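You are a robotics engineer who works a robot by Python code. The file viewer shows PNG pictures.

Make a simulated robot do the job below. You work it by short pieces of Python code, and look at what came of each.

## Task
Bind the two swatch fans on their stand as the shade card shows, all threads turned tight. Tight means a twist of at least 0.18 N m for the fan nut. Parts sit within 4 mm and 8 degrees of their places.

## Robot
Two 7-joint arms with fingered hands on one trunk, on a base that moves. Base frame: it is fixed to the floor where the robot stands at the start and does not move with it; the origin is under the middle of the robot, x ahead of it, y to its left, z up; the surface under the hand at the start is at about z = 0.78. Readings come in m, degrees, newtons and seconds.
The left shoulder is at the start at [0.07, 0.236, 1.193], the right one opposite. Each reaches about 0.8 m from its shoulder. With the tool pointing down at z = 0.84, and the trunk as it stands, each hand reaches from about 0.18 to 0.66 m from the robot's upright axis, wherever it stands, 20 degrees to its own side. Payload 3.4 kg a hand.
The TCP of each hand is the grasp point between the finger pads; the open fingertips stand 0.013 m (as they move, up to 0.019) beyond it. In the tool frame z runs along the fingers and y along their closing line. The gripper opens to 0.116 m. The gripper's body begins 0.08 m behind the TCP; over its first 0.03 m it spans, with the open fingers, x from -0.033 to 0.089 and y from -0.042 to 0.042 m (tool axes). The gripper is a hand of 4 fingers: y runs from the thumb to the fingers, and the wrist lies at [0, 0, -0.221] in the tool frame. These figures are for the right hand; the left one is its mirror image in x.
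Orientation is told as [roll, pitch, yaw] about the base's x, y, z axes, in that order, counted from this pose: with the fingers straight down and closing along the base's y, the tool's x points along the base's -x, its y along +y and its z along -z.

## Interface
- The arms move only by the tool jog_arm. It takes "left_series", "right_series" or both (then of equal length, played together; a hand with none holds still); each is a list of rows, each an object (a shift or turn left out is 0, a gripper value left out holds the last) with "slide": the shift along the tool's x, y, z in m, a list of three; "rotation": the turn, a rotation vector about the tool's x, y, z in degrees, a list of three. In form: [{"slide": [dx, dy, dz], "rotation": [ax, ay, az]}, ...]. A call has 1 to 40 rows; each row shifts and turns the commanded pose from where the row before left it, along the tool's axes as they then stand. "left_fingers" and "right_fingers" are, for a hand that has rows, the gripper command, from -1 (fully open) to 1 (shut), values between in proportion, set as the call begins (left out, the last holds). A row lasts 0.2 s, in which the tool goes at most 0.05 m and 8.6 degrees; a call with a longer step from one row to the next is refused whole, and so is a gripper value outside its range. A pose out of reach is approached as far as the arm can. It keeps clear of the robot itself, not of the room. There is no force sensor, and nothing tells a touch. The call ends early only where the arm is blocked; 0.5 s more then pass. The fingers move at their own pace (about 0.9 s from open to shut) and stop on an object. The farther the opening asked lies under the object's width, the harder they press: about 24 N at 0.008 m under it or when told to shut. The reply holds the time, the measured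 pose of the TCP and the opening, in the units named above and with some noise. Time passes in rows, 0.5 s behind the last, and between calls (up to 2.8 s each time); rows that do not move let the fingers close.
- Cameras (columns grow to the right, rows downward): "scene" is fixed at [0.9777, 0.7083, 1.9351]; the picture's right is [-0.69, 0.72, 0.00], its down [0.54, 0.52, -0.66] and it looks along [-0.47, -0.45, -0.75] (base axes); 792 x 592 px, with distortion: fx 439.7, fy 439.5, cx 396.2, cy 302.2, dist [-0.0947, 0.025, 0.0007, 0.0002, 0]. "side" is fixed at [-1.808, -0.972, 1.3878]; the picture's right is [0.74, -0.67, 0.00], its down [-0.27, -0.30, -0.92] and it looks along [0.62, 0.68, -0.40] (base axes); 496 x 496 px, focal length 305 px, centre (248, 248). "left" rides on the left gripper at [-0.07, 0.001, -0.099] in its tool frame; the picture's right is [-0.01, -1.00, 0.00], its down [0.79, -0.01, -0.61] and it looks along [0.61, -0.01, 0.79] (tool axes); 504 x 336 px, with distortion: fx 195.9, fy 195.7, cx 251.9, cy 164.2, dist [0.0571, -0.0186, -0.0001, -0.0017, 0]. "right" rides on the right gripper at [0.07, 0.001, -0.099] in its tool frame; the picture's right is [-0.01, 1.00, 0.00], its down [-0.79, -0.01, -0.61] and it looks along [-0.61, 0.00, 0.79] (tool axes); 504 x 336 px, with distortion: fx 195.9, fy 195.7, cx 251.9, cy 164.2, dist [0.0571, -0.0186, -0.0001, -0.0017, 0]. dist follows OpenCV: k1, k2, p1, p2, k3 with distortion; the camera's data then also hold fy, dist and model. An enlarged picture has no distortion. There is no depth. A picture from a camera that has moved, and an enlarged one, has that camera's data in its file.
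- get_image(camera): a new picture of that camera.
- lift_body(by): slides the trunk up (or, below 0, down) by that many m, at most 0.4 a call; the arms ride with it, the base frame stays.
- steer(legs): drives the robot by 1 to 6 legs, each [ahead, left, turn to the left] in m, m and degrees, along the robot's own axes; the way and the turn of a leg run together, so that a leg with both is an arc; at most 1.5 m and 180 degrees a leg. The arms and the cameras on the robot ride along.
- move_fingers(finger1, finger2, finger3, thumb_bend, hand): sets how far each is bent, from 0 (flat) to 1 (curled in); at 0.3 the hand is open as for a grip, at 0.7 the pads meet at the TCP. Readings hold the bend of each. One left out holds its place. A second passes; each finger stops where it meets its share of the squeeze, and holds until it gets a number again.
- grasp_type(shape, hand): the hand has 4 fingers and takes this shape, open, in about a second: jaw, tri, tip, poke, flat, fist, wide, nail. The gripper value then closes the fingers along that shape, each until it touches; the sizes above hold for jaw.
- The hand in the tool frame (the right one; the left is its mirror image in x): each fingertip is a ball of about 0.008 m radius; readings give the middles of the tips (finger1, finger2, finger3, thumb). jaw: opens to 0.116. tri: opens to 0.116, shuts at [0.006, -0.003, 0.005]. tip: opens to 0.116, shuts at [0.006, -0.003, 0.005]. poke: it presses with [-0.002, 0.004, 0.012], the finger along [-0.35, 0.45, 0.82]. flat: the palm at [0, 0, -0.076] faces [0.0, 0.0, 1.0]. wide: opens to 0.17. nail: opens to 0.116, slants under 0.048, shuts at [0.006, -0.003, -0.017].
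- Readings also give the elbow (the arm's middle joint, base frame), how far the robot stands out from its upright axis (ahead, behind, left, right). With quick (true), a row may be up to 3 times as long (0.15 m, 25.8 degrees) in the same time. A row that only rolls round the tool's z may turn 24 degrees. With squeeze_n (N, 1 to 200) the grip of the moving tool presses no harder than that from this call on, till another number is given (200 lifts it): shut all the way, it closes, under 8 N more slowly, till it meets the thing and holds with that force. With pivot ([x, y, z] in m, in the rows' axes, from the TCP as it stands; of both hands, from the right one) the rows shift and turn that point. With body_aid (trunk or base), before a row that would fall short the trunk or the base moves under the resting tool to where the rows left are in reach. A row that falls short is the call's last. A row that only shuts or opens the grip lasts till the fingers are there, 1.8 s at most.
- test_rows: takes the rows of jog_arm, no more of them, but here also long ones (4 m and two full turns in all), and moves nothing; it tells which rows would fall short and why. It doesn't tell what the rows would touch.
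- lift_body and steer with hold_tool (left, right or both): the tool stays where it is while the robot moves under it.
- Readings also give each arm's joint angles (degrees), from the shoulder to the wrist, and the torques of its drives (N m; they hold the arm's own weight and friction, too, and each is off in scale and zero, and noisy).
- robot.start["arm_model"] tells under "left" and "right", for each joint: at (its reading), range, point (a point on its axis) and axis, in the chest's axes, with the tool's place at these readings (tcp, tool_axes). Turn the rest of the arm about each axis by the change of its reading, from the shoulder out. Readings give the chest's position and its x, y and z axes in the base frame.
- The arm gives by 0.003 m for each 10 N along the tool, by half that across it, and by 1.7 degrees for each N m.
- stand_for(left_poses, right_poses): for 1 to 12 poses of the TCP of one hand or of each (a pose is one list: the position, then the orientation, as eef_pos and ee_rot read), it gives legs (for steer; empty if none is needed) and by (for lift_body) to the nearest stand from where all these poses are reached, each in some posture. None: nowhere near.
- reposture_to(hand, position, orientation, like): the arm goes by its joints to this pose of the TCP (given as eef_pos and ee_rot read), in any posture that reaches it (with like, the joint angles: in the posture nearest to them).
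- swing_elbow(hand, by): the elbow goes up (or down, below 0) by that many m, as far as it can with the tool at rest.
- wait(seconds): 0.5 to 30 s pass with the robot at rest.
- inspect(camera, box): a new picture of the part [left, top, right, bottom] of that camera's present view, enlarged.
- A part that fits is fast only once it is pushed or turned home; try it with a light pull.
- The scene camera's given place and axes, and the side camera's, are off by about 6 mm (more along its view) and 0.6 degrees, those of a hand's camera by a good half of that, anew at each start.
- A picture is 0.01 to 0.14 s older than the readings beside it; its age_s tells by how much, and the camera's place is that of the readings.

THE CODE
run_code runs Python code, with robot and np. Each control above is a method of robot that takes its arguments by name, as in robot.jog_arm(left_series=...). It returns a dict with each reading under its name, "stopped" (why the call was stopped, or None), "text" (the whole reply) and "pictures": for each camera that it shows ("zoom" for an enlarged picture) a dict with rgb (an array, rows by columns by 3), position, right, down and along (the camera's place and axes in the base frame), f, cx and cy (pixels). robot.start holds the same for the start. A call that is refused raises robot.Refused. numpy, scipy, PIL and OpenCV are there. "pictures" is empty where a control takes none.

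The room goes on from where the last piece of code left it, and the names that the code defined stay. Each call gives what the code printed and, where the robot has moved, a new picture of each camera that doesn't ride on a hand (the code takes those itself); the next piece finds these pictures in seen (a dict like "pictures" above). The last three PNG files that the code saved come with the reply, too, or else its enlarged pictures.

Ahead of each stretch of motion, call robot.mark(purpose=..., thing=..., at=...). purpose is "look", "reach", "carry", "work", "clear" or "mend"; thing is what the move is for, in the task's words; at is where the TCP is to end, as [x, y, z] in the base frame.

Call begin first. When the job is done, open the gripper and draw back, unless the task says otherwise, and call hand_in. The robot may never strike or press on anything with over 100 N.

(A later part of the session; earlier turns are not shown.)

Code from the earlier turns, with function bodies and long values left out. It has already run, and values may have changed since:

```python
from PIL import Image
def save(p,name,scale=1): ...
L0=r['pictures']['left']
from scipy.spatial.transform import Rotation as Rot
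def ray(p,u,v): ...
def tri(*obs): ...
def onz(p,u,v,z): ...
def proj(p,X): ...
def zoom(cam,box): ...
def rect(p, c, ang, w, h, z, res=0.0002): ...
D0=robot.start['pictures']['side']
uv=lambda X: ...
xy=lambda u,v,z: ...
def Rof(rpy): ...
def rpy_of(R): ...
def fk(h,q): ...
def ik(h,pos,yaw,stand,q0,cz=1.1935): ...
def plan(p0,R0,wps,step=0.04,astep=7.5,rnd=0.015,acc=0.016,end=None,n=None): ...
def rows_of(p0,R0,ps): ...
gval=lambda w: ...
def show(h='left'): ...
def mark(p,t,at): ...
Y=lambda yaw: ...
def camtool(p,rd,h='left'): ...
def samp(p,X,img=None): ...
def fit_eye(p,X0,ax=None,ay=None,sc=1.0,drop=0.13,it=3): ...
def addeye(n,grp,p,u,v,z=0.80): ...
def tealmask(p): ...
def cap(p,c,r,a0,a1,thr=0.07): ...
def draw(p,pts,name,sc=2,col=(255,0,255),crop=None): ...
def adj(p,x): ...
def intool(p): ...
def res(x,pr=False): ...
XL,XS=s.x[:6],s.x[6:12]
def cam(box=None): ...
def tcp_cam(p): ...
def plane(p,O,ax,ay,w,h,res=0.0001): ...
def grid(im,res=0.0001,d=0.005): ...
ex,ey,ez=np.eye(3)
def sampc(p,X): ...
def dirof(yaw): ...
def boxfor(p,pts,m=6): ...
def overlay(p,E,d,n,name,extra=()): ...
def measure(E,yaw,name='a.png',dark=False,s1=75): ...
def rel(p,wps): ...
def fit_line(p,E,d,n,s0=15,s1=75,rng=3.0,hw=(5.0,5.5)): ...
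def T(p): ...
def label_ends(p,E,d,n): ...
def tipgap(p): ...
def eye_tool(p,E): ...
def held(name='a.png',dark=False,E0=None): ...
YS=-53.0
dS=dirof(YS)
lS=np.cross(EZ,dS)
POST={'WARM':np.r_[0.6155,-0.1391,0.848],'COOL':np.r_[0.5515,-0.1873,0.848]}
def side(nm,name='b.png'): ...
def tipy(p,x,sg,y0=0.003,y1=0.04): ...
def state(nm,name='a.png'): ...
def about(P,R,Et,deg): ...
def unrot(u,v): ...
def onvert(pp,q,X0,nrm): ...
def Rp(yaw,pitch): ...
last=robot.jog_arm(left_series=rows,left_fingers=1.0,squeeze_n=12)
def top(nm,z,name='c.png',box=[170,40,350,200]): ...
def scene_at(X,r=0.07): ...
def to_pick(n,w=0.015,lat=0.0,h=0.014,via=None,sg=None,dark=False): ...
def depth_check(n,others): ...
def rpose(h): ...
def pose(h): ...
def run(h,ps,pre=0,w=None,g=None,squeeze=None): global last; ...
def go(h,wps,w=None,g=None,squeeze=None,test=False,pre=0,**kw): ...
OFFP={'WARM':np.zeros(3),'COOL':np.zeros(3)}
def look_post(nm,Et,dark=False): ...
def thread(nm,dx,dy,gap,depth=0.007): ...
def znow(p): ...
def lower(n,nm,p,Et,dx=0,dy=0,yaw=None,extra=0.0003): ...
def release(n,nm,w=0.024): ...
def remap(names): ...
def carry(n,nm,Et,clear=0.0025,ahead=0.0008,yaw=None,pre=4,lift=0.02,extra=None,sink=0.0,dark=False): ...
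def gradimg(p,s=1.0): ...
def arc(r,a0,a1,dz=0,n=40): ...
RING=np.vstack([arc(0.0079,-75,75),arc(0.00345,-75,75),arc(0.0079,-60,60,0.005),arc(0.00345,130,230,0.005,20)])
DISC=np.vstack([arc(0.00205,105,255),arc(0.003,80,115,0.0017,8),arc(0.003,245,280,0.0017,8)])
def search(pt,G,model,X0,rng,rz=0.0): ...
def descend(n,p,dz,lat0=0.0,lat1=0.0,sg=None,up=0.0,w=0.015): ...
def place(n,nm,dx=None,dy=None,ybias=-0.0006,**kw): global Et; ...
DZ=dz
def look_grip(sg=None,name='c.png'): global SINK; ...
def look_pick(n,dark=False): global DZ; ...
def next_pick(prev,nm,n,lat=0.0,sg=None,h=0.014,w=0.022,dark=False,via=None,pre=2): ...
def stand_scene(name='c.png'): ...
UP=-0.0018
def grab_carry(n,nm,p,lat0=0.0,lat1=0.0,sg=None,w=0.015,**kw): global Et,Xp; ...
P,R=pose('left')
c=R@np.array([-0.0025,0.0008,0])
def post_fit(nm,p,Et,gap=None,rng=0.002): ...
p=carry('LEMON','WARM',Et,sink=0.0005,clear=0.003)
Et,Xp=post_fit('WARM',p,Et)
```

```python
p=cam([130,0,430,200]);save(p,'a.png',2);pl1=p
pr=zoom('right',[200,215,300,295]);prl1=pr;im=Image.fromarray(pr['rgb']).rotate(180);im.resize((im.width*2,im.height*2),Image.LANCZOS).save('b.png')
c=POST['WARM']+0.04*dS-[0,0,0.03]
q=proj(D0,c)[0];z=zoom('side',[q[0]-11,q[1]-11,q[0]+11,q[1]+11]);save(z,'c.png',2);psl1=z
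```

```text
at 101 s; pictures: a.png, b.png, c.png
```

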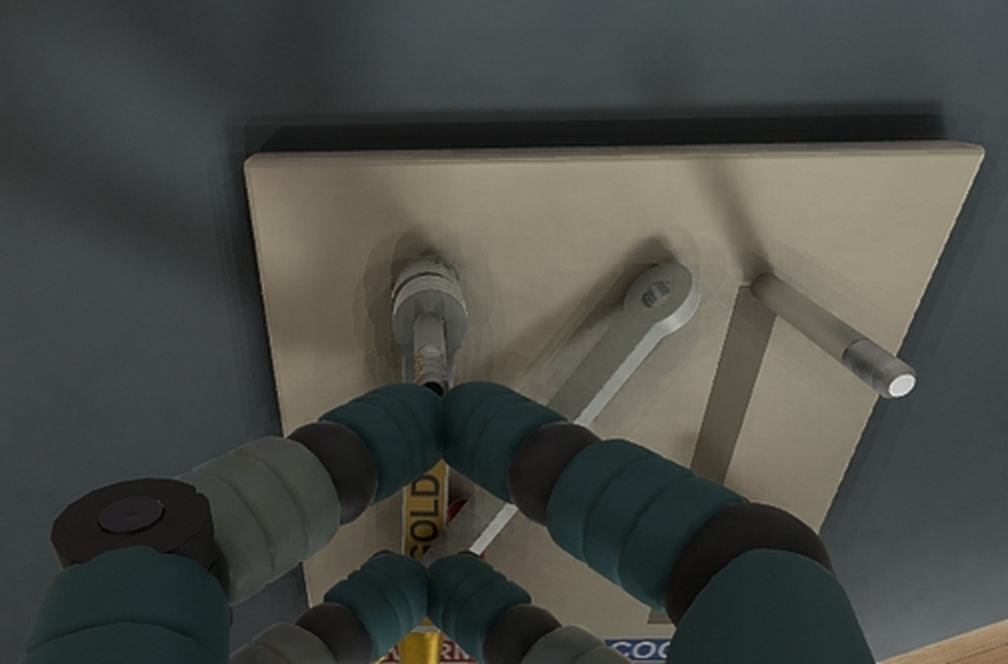

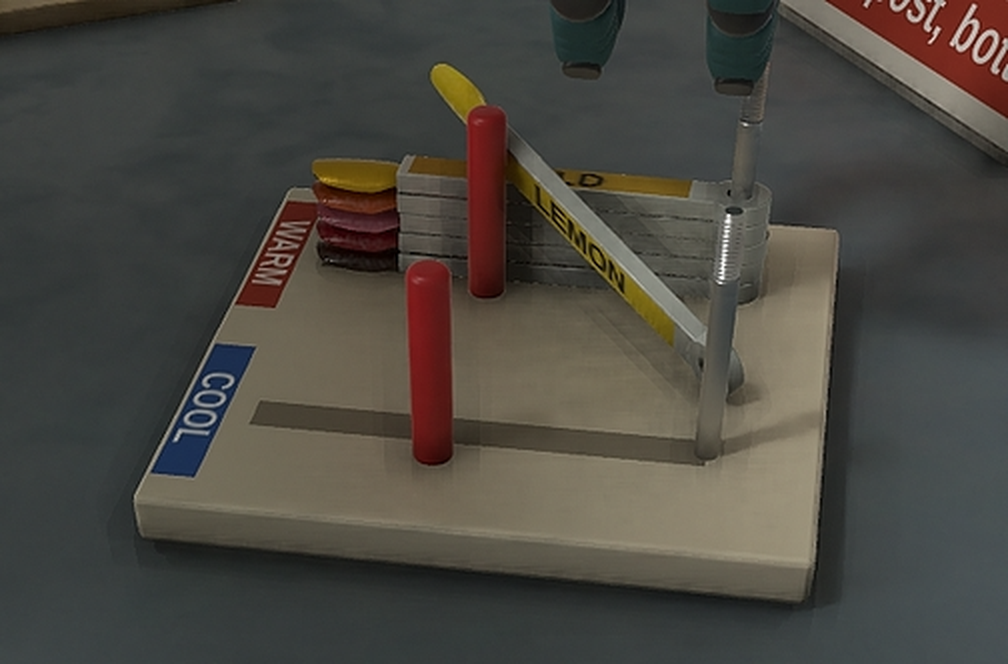

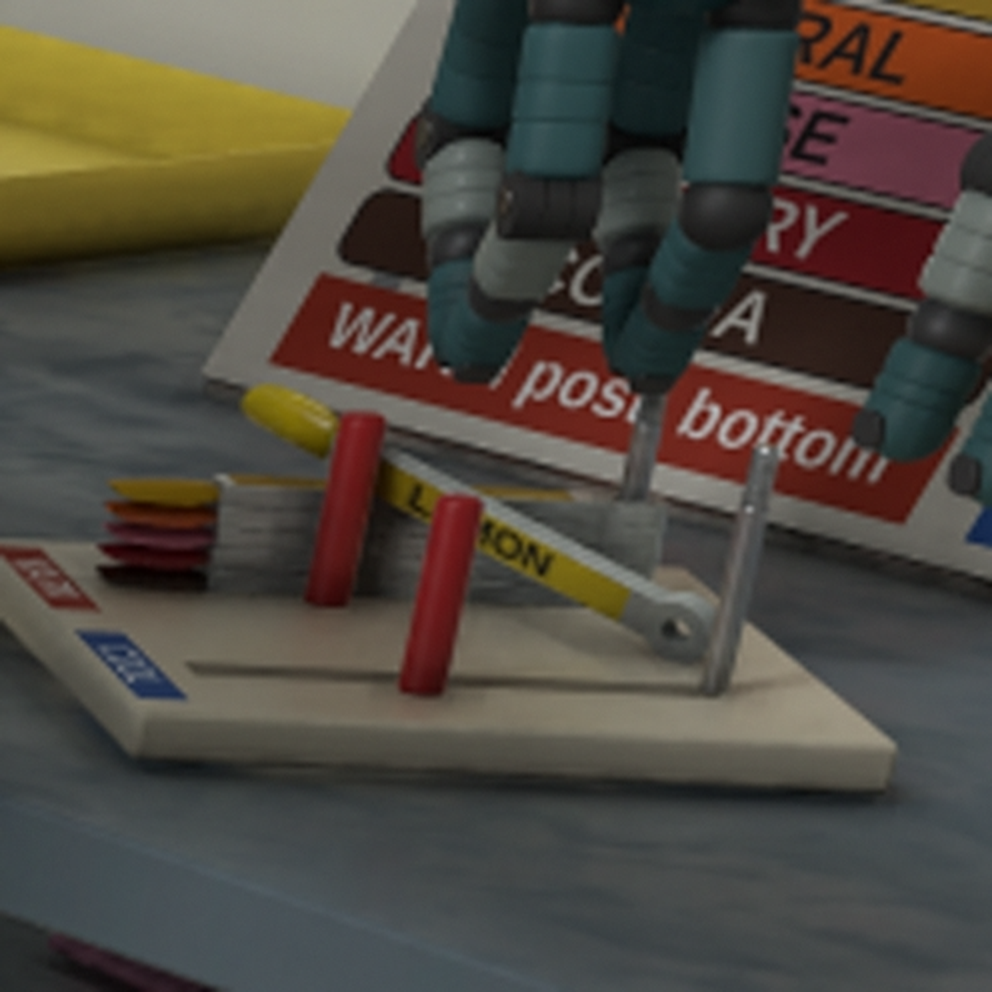

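```python
def fixcam(pp,uv_,X):
    o,d=ray(pp,*uv_);v=X-o;q=dict(pp);q['position']=pp['position']+v-d*(v@d);return q
H_=prl1['rgb'].shape[0];ur=lambda u,v:(503-(u-0.5)/2,H_-1-(v-0.5)/2)
cb=POST['COOL'].copy();cb[2]=0.792
r2=fixcam(prl1,ur(733,212),POST['COOL']);l2=fixcam(pl1,(902/2,385/2),POST['COOL']);s2=fixcam(psl1,(765/2,451/2),POST['COOL'])
print('left shift',l2['position']-pl1['position'])
loc=lambda X: np.array([(X-POST['WARM'])@dS,(X-POST['WARM'])@lS,X[2]])*1000
A,e=tri((r2,*ur(702,363)),(s2,678/2,626/2));print('hole front',loc(A),e)
A2,e=tri((r2,*ur(718,368)),(l2,664/2,297/2));print('ring centre',loc(A2),e)
B,e=tri((r2,*ur(436,68)),(s2,246/2,398/2));print('tip',loc(B),e)
C,e=tri((r2,*ur(673,322)),(s2,634/2,592/2));print('label top corner',loc(C),e)
D,e=tri((r2,*ur(673,346)),(s2,622/2,618/2));print('label low corner',loc(D),e)
# lines along the upper narrow face
def plane_of(pp,a,b):
    o,d1=ray(pp,*a);_,d2=ray(pp,*b);n=np.cross(d1,d2);return o,n/np.linalg.norm(n)
o1,n1=plane_of(l2,(655/2,340/2),(480/2,548/2));o2,n2=plane_of(r2,ur(690,322),ur(515,143))
d=np.cross(n1,n2);d*=np.sign(d[2])/np.linalg.norm(d);X=np.linalg.lstsq(np.array([n1,n2,d]),np.array([n1@o1,n2@o2,d@A2]),rcond=None)[0]
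print('upper face line',loc(X),d,'yaw',np.degrees(np.arctan2(-d[1],-d[0])),'pitch',np.degrees(np.arcsin(d[2])))
LE,LD=A2,d
```

```text
left shift [-0.0003 -0.0002  0.0003]
hole front [  3.842   60.1864 802.437 ] [0.0003 0.0003]
ring centre [  0.3139  54.2699 798.5705] [0.0002 0.0002]
tip [ 83.5011 -18.2771 833.5506] [0.0006 0.0006]
label top corner [ 12.1818  52.3618 807.9833] [0.0003 0.0003]
label low corner [ 12.1229  49.037  800.5686] [0.0002 0.0002]
upper face line [  0.4264  57.096  804.3818] [0.0624 0.9551 0.2897] yaw -93.74058777200594 pitch 16.84187156352
at 101 s; pictures: none, as the robot has not moved
```

```python
LE=np.r_[(POST['WARM']+0.001*dS+0.0565*lS)[:2],0.8002]
Rg=Rp(-94.7,-16.7);print(Rg[:,0],LD)
def OFFC(nm='WARM'): return np.r_[OFFP[nm][:2],0]
Gl=LE-Rg@np.array([-0.027,0,0.0075])
H=Gl-Rg[:,2]*0.028
P,R=pose('left');mark('mend','LEMON swatch stick',Gl)
wp=[(P+[0,0,0.018],None),(H+OFFC()-Rg[:,2]*0.03+[0,0,0.003],Rg),(H+OFFC(),None)]
print(H,go('left',wp,test=True))
go('left',wp,w=0.02,step=0.03,acc=0.01,rnd=0.006)
p=cam([150,30,370,200]);save(p,'a.png',2);Pc,Rc=tcp_cam(p);pt=T(p);Lt=Rc.T@(LE-Pc);print('ring in tool',Lt*1000,rpy_of(Rc))
Image.fromarray(grid(plane(pt,np.array([0.01,0,Lt[2]-0.0055]),-ey,-ex,0.1,0.11,0.000125),0.000125,0.005)).save('c.png')
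pr=zoom('right',[200,215,300,295]);im=Image.fromarray(pr['rgb']).rotate(180);im.resize((im.width*2,im.height*2),Image.LANCZOS).save('b.png')
```

```text
[0.0785 0.9546 0.2874] [0.0624 0.9551 0.2897]
[ 0.5708 -0.157   0.842 ] every row is in reach
left fingertips at the last pose, as now bent (base frame): [[0.574, -0.174, 0.834], [0.579, -0.138, 0.845], [0.566, -0.136, 0.845], [0.562, -0.172, 0.833]]
t 103.4 left [0.5697, -0.1565, 0.8426] [-0.2, 16.7, -94.8] w 0.0193 q [66.9, -17.5, -82.4, 44.1, -117.1, 100.6, -95.7] stop None
   reading-cmd mm [-1.3 -1.3  0.6] rows 10
ring in tool [-27.5314   0.982   34.0562] [ -0.211   16.6741 -94.694 ]
at 103 s; pictures: scene, side, a.png, c.png, b.png
```

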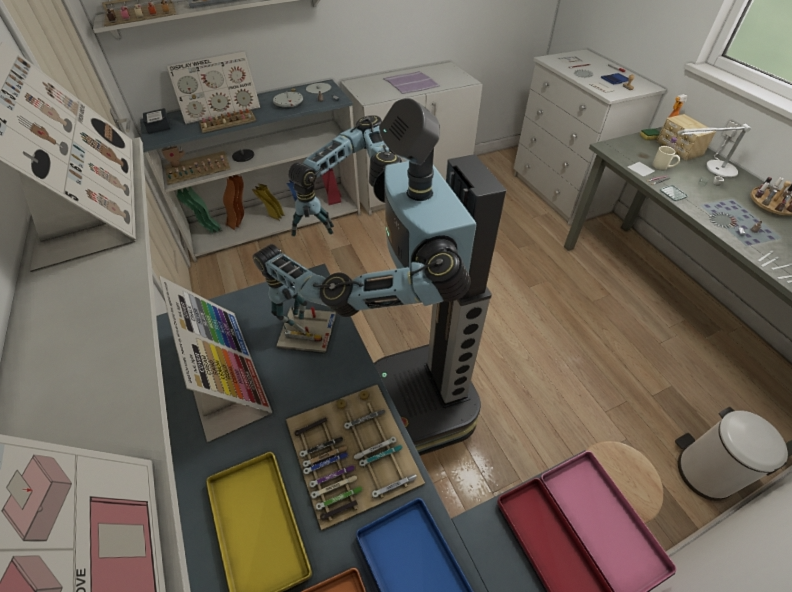

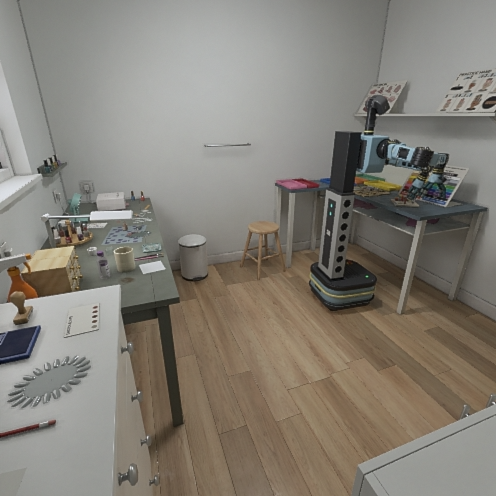

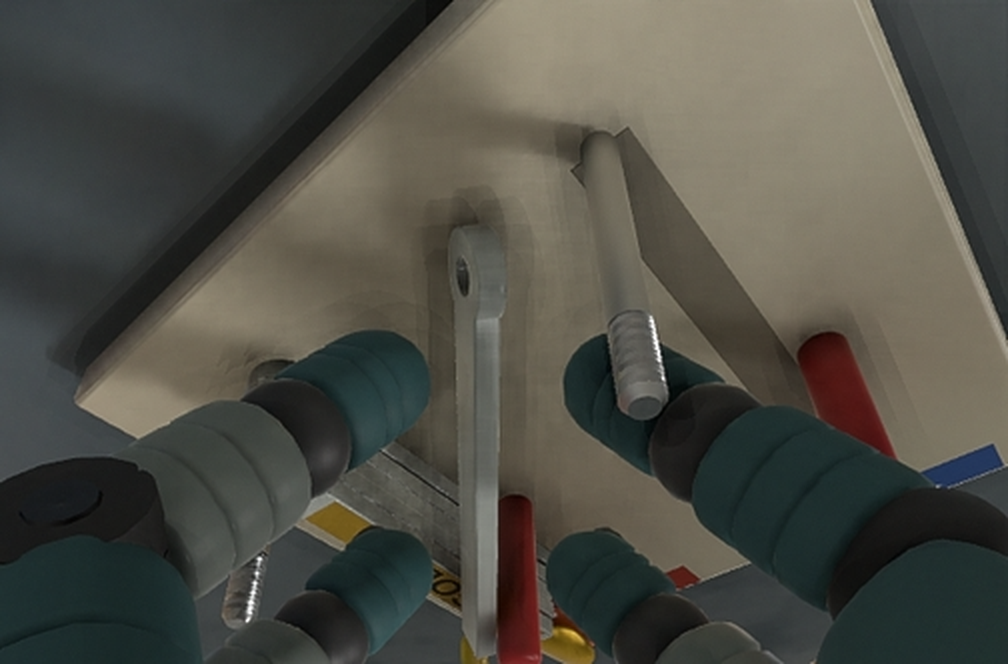

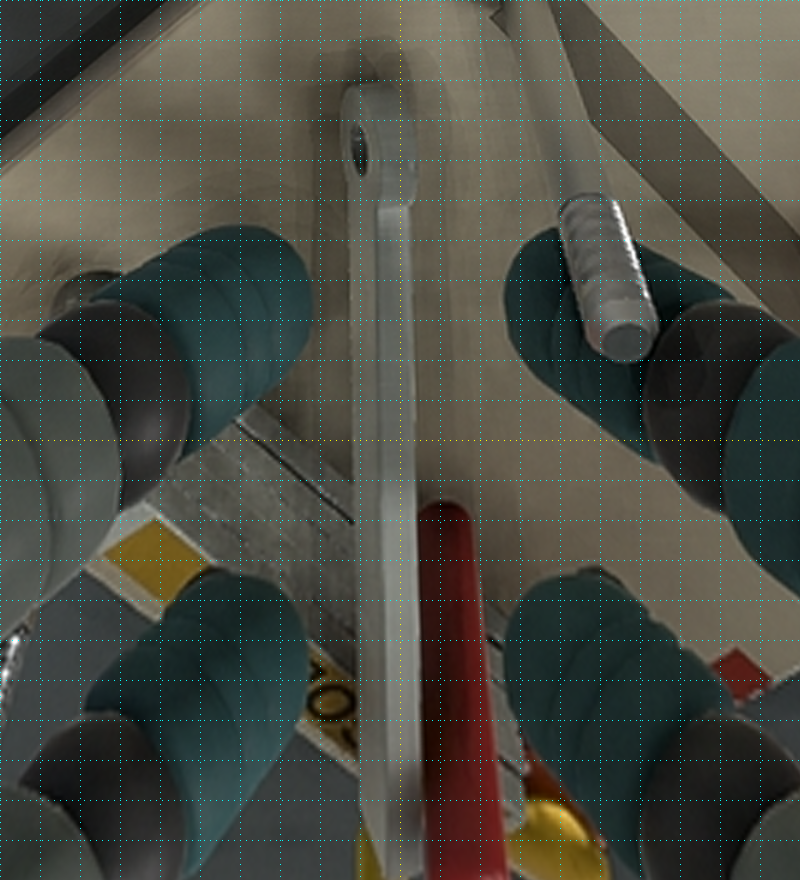

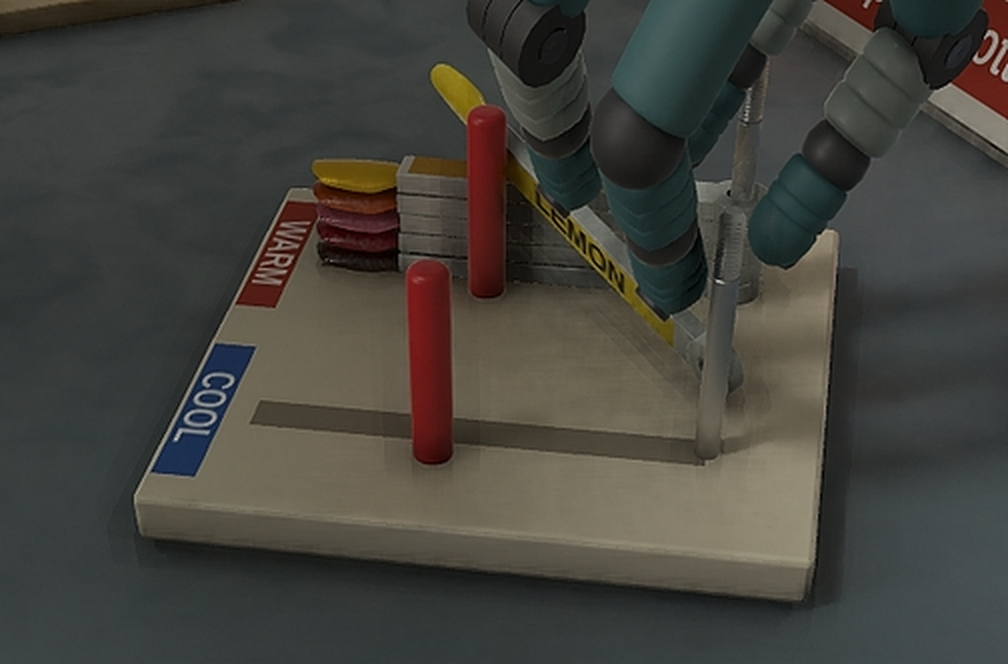

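```python
P,R=pose('left');G=P+R@np.array([0.0003,0.0016,0.0275])
go('left',[(G,None)],w=0.014,step=0.008,acc=0.004)
p=cam([150,30,370,200]);save(p,'a.png',2);Pc,Rc=tcp_cam(p);print('ring in tool',Rc.T@(LE-Pc)*1000,last['left_fingertips'])
def side2(name='b.png'):
    pr=zoom('right',[200,215,300,295]);im=Image.fromarray(pr['rgb']).rotate(180);im.resize((im.width*2,im.height*2),Image.LANCZOS).save(name);return pr
pr=side2()
```

```text
t 105.2 left [0.5708, -0.1514, 0.8184] [0.8, 17.0, -95.0] w 0.0123 q [64.9, -17.4, -84.6, 42.9, -118.3, 98.0, -96.2] stop None
   reading-cmd mm [-2.5 -4.2  2.7] rows 5
ring in tool [-25.3773   2.0658   9.9899] [[-0.0187, 0.0153, 0.0053], [0.0192, 0.0131, 0.0035], [0.0189, -0.0149, 0.0048], [-0.0192, -0.0149, 0.0053]]
at 105 s; pictures: scene, side, a.png, b.png
```

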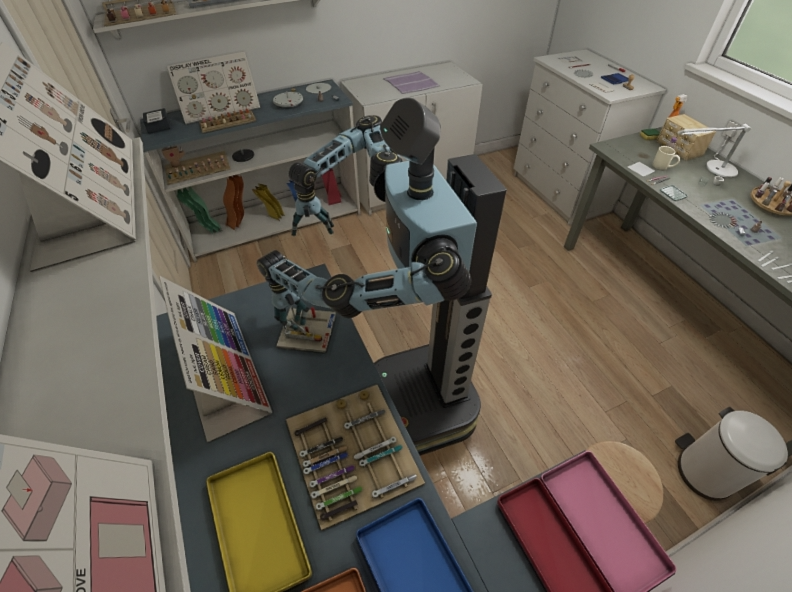

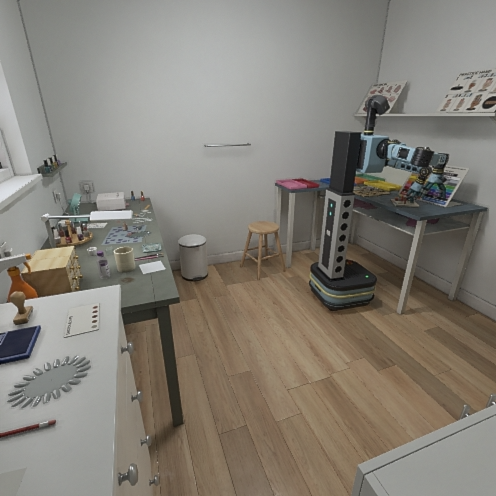

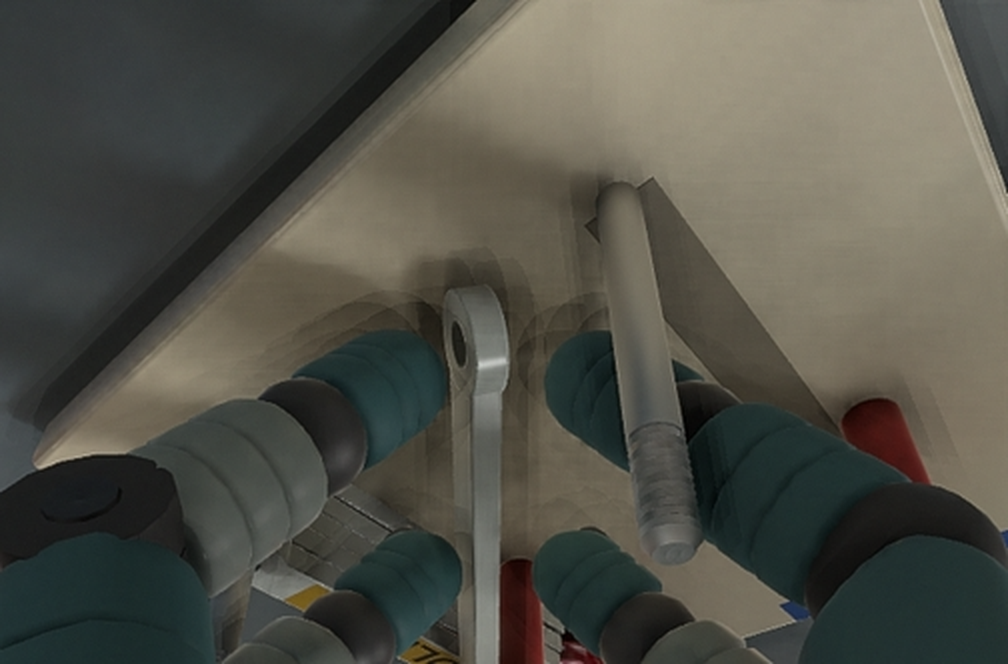

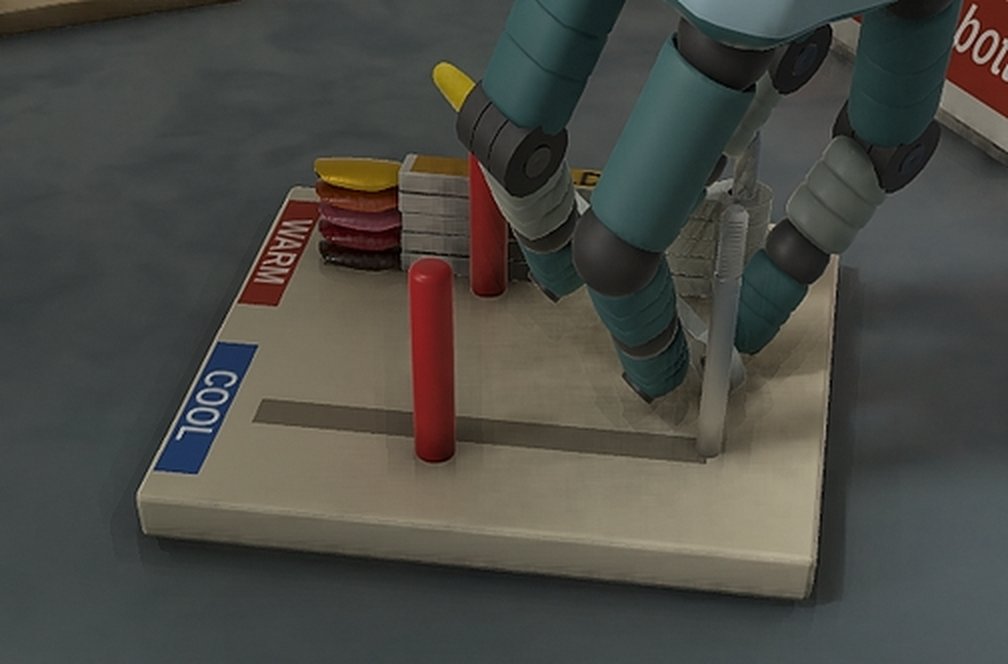

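```python
P,R=pose('left');piv=np.array([0,0,0.005])
R2=R@Rot.from_euler('x',-9,degrees=True).as_matrix();print('wrist shift in tool y',(R.T@(R2@np.array([0,0,-0.1])))[1])
P2=P+R@piv-R2@piv
go('left',[(P2,R2)],w=0.010,step=0.02,astep=4,acc=0.01)
p=cam([150,30,370,200]);save(p,'a.png',2);Pc,Rc=tcp_cam(p);print('ring in tool',Rc.T@(LE-Pc)*1000,last['left_fingertips'])
pr=side2()
```

```text
wrist shift in tool y -0.015643446504023096
t 106.5 left [0.5722, -0.1479, 0.8156] [8.8, 16.8, -95.0] w 0.0104 q [63.4, -15.1, -86.8, 51.9, -125.4, 98.9, -90.6] stop None
   reading-cmd mm [-0.3 -0.8 -0. ] rows 4
ring in tool [-27.5843  -1.8292   6.674 ] [[-0.0189, 0.0132, 0.005], [0.0192, 0.0131, 0.0035], [0.0187, -0.0133, 0.0044], [-0.0195, -0.0132, 0.005]]
at 107 s; pictures: scene, side, a.png, b.png
```

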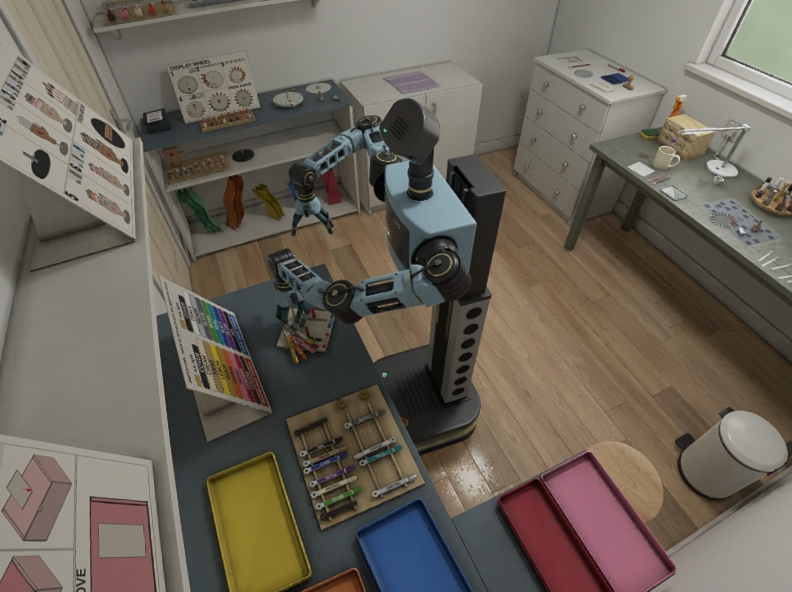

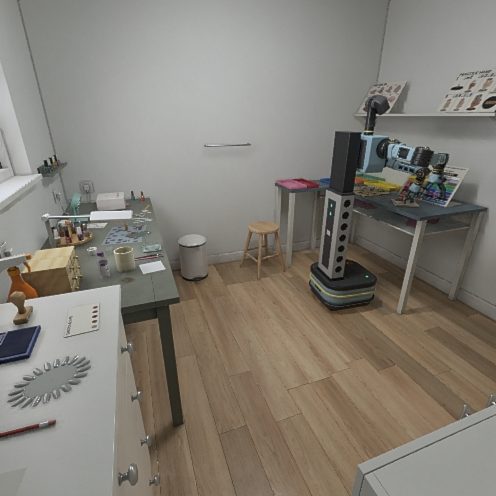

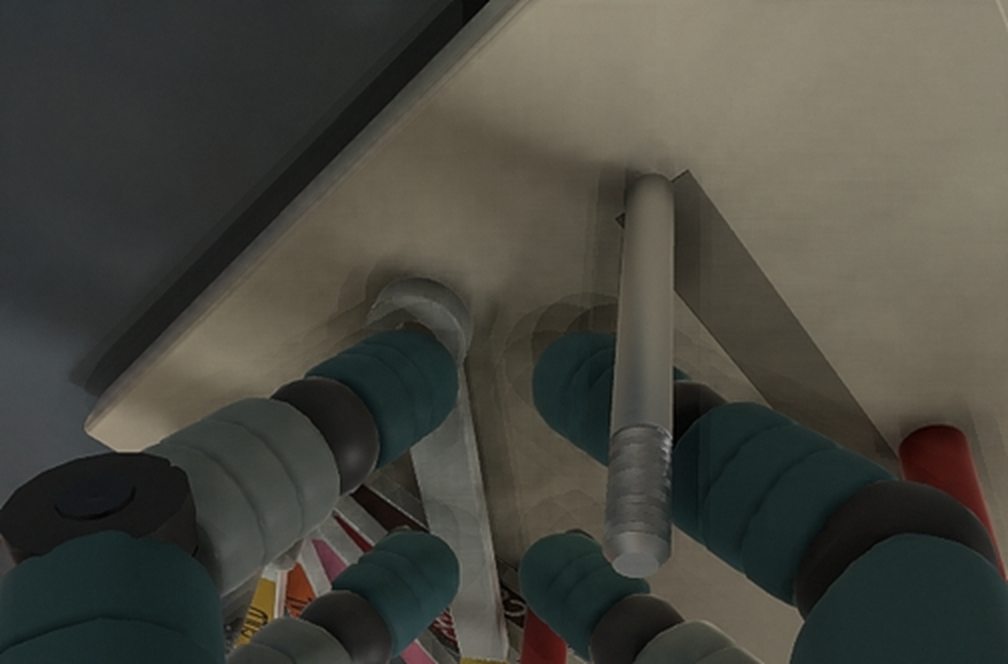

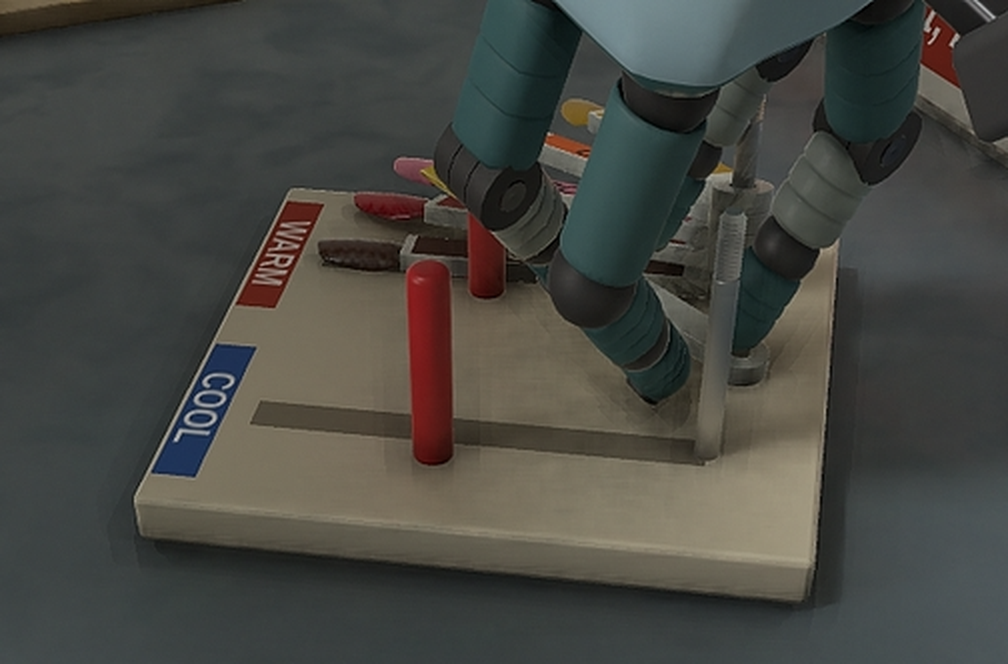

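```python
P,R=pose('left');mark('mend','LEMON swatch stick',P+[0,0,0.09])
H=P+[0,0,0.095]+0.012*dS
go('left',[(P+[0,0,0.055],None),(H,Y(-80))],step=0.025,acc=0.008,rnd=0.005)
p=cam([110,0,400,190]);save(p,'a.png',2);pm1=p
pr=side2();prm1=pr
Image.fromarray(grid(plane(p,np.r_[(POST['WARM']+0.04*dS)[:2],0.802],dS,lS,0.2,0.19,0.0002),0.0002,0.01)).save('c.png')
```

```text
t 108.5 left [0.5646, -0.1375, 0.9103] [0.1, 0.2, -80.1] w 0.0104 q [66.0, 4.0, -73.9, 84.2, -115.9, 100.7, -68.0] stop None
   reading-cmd mm [-0.7  0.  -0.3] rows 8
at 109 s; pictures: scene, side, a.png, b.png, c.png
```

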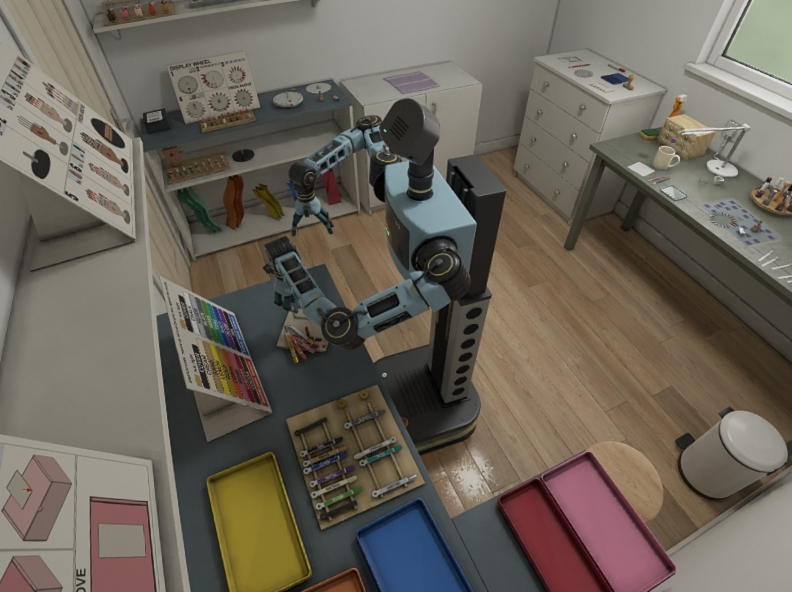

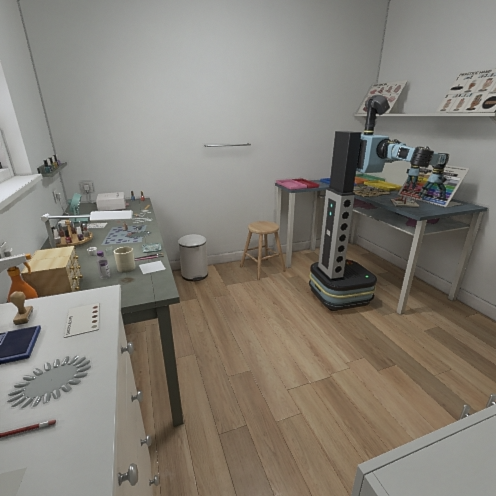

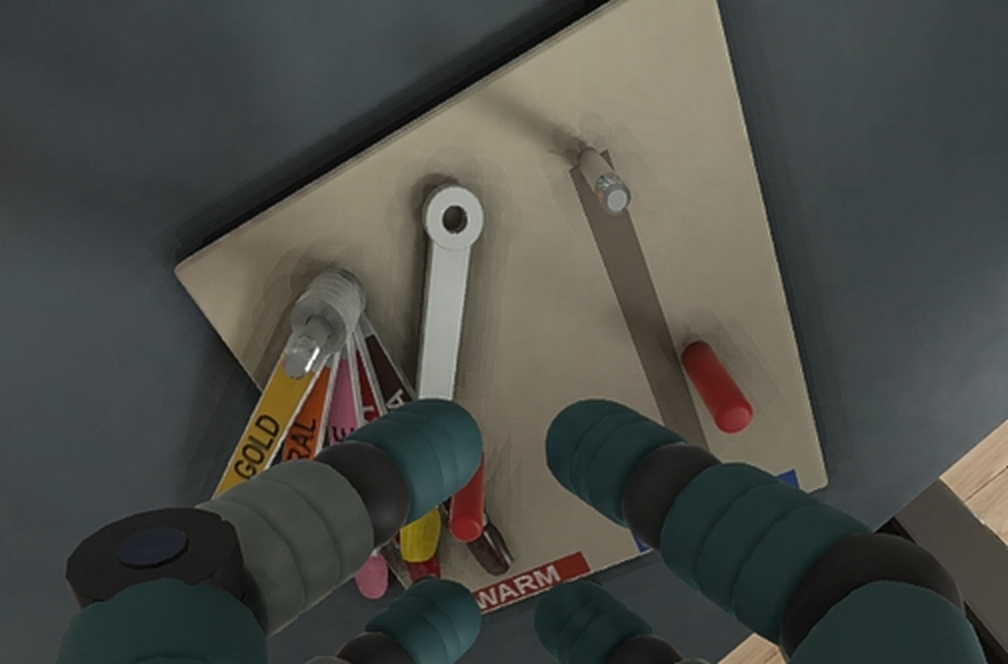

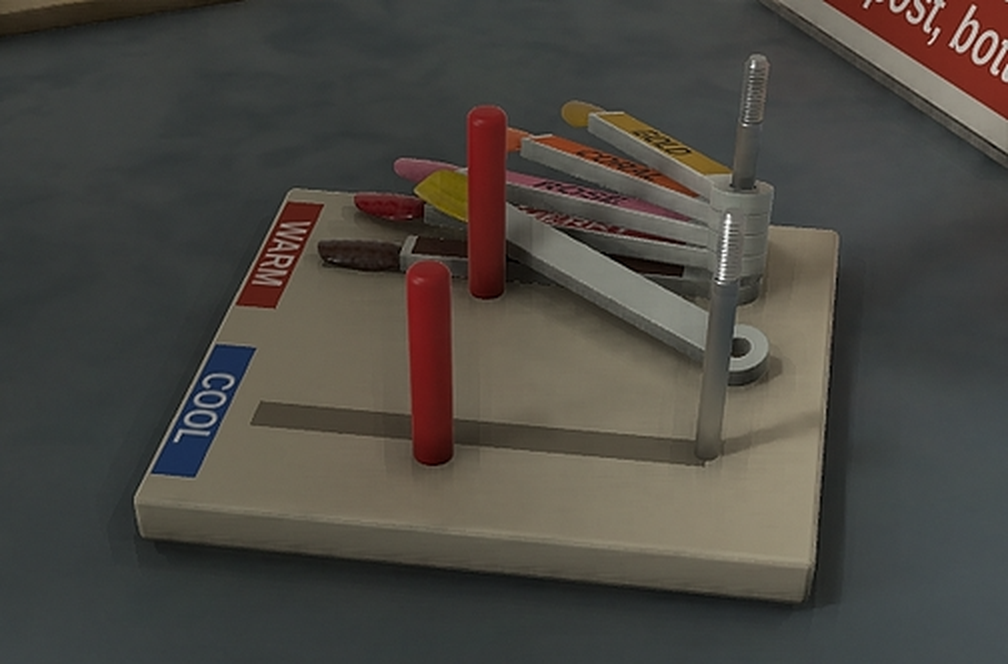

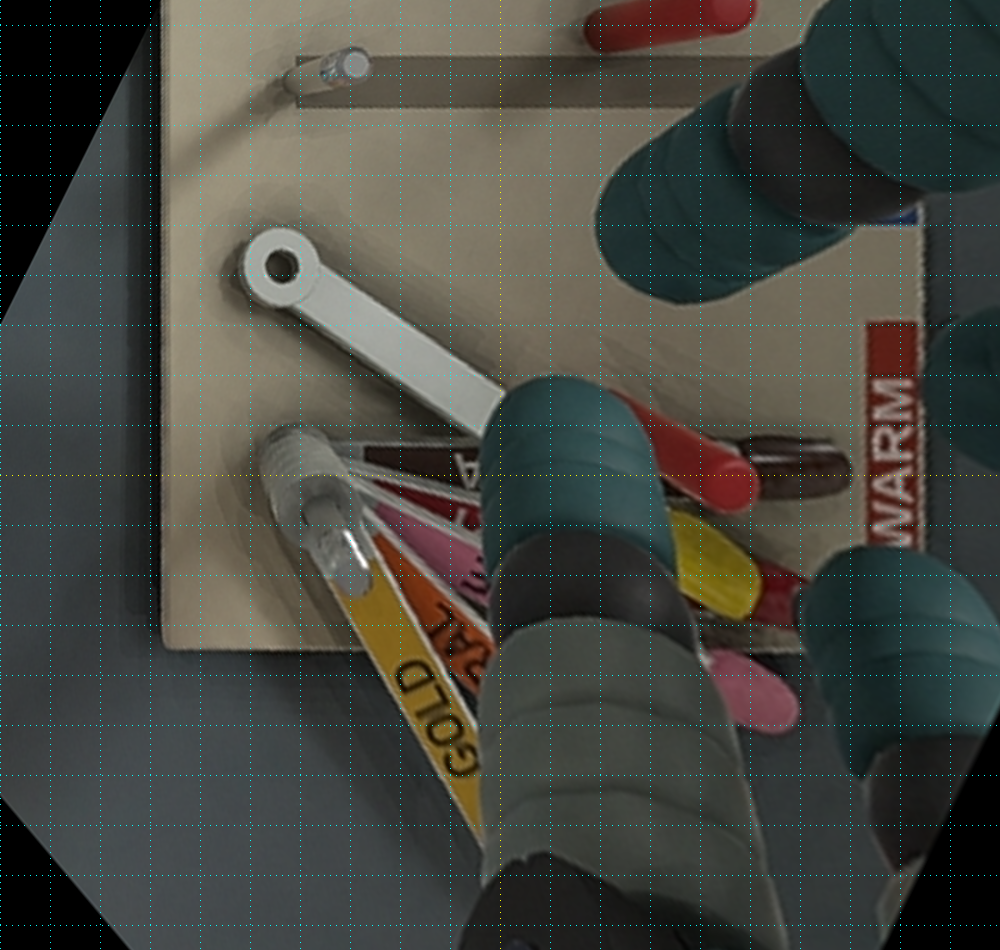

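```python
ps1=scene_at(np.r_[0.585,-0.10,0.80],0.075);save(ps1,'b.png',1.3)
mark('mend','LEMON swatch stick',pose('left')[0])
last=robot.grasp_type(shape='nail',hand='left');show();print(last['left_fingertips'])
pm2=cam([150,20,330,170]);save(pm2,'c.png',2)
last=robot.jog_arm(left_series=[{}],left_fingers=gval(0.021));show();print(last['left_fingertips'],last['left_bend'])
pf=T(cam([110,100,400,260]))
Image.fromarray(grid(plane(pf,np.array([-0.019,0,-0.025]),-ey,-ez,0.15,0.09,0.000125),0.000125)).save('a.png')
```

```text
t 109.4 left [0.5645, -0.1377, 0.9102] [0.1, 0.3, -80.1] w 0.1145 q [66.0, 3.9, -73.9, 84.0, -115.8, 100.8, -68.1] stop None
[[-0.0187, 0.0621, 0.0059], [0.019, 0.0631, 0.006], [0.0189, -0.0635, 0.0063], [-0.0187, -0.0624, 0.0065]]
t 111.5 left [0.5645, -0.1376, 0.9101] [0.1, 0.3, -80.1] w 0.0216 q [66.0, 3.9, -73.9, 84.0, -115.8, 100.8, -68.1] stop None
[[-0.0185, 0.0192, -0.0165], [0.0182, 0.0199, -0.0171], [0.0188, -0.0192, -0.018], [-0.0189, -0.0196, -0.0168]] [0.67, 0.68, 0.68, 0.48]
at 111 s; pictures: scene, side, b.png, c.png, a.png
```

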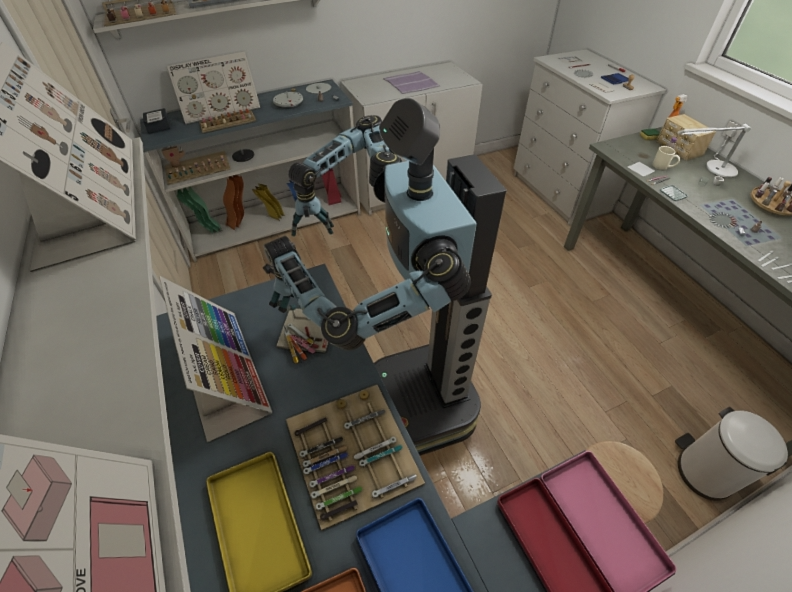

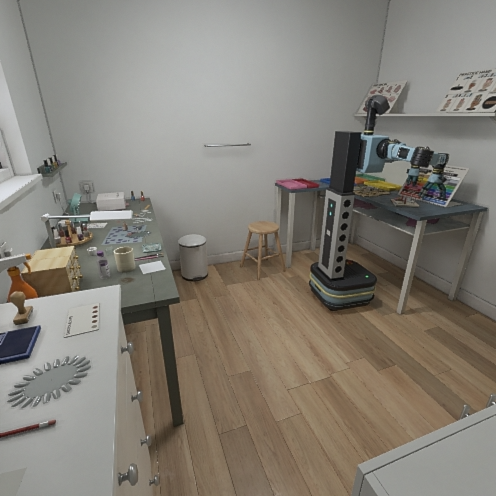

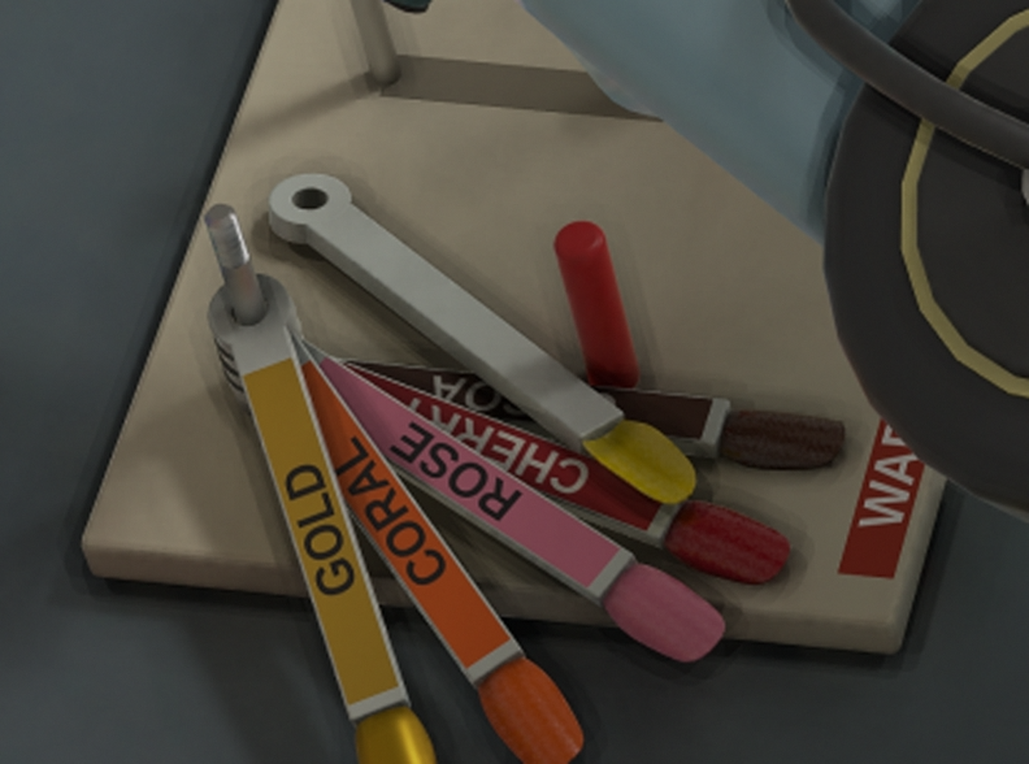

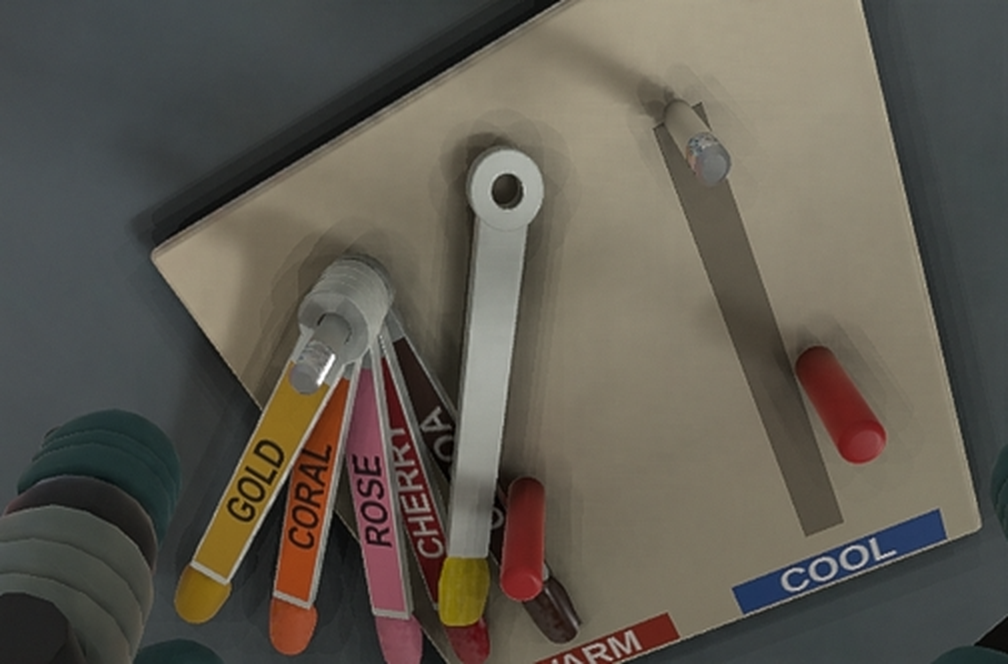

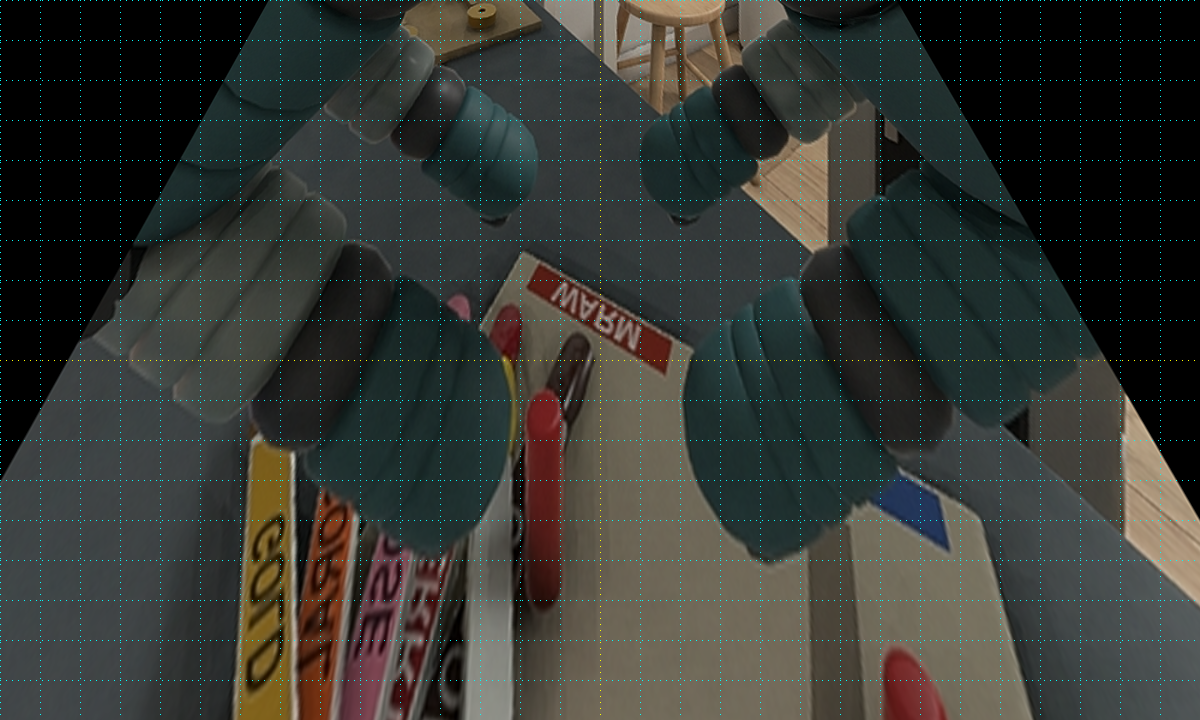

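```python
W=lambda s,l,z=0: np.r_[(POST['WARM']+s/1000*dS+l/1000*lS)[:2],z]
l3=fixcam(pm2,(712/2,165/2),POST['COOL']);print(l3['position']-pm2['position'])
r3=fixcam(prm1,ur(733,212),POST['COOL']);sc3=fixcam(ps1,(220/1.3,214/1.3),POST['WARM'])
A,e=tri((l3,506/2,190/2),(r3,*ur(741,347)),(sc3,310/1.3,197/1.3));print('ring top',loc(A),e)
B,e=tri((l3,468/2,557/2),(sc3,603/1.3,430/1.3));print('shank end',loc(B),e)
for n,a,b in(('GOLD',(211,572),(379,706)),('CORAL',(294,600),(497,665)),('ROSE',(392,611),(610,573))):
    X,e=tri((l3,a[0]/2,a[1]/2),(sc3,b[0]/1.3,b[1]/1.3));q=loc(X);print(n,q,np.degrees(np.arctan2(-q[1],q[0])),e)
q=loc(B)-loc(A);al=np.degrees(np.arctan2(-q[1],q[0]));print('angle',al,'slope',q[2]/np.hypot(*q[:2]))
pf=adj(intool(L0),XL);Image.fromarray(grid(plane(pf,np.array([-0.019,0,-0.03]),-ey,-ez,0.2,0.11,0.0002),0.0002,0.01)).save('a.png')
a_=np.array([np.cos(np.radians(al)),-np.sin(np.radians(al))]);F0=loc(A)[:2]+52*a_
def dragpose(F,alpha,zb,roll=0):
    R=Y(YS-alpha)@Rot.from_euler('x',roll,degrees=True).as_matrix()
    return W(*F,zb+0.008)+OFFC()-R@np.array([0.019,0.066,0.005]),R
wp=[dragpose(F0,al,0.83),dragpose(F0,al,0.80),dragpose(F0-48*a_,al,0.796),dragpose((-17,38),0,0.795)]
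print(go('left',wp,test=True))
wp2=[(W(-50,38,0.85),Y(YS)),(W(-50,38,0.801),None)];print(go('left',wp2,test=True))
```

```text
[ 0.0004  0.0001 -0.    ]
ring top [ -4.2521  42.4704 798.3031] [0.0007 0.0007 0.0002]
shank end [ 70.182   -9.6588 803.3516] [0.0006 0.0006]
GOLD [ 43.8807 -76.1428 802.0156] 60.04539768005888 [0.0004 0.0004]
CORAL [ 62.7726 -62.9474 799.6713] 45.07967083280136 [0.0005 0.0005]
ROSE [ 78.5838 -39.9107 799.6507] 26.92483924594341 [0.0004 0.0004]
angle 35.005144349942356 slope 0.05555544109467445
left hand would fall short: row 10 (row 10: the arm would meet the robot's body; short by 0.007 m and 4.0 degrees; the last pose is in reach with the trunk moved by -0.05 m; with body_aid the robot looks for a place from which the rows are in reach)
left fingertips at the last pose, as now bent (base frame): [[0.579, -0.233, 0.825], [0.557, -0.203, 0.825], [0.526, -0.226, 0.826], [0.549, -0.256, 0.825]]
every row is in reach
left fingertips at the last pose, as now bent (base frame): [[0.64, -0.207, 0.818], [0.618, -0.176, 0.818], [0.587, -0.199, 0.819], [0.61, -0.229, 0.818]]
at 111 s; pictures: scene, side, a.png
```

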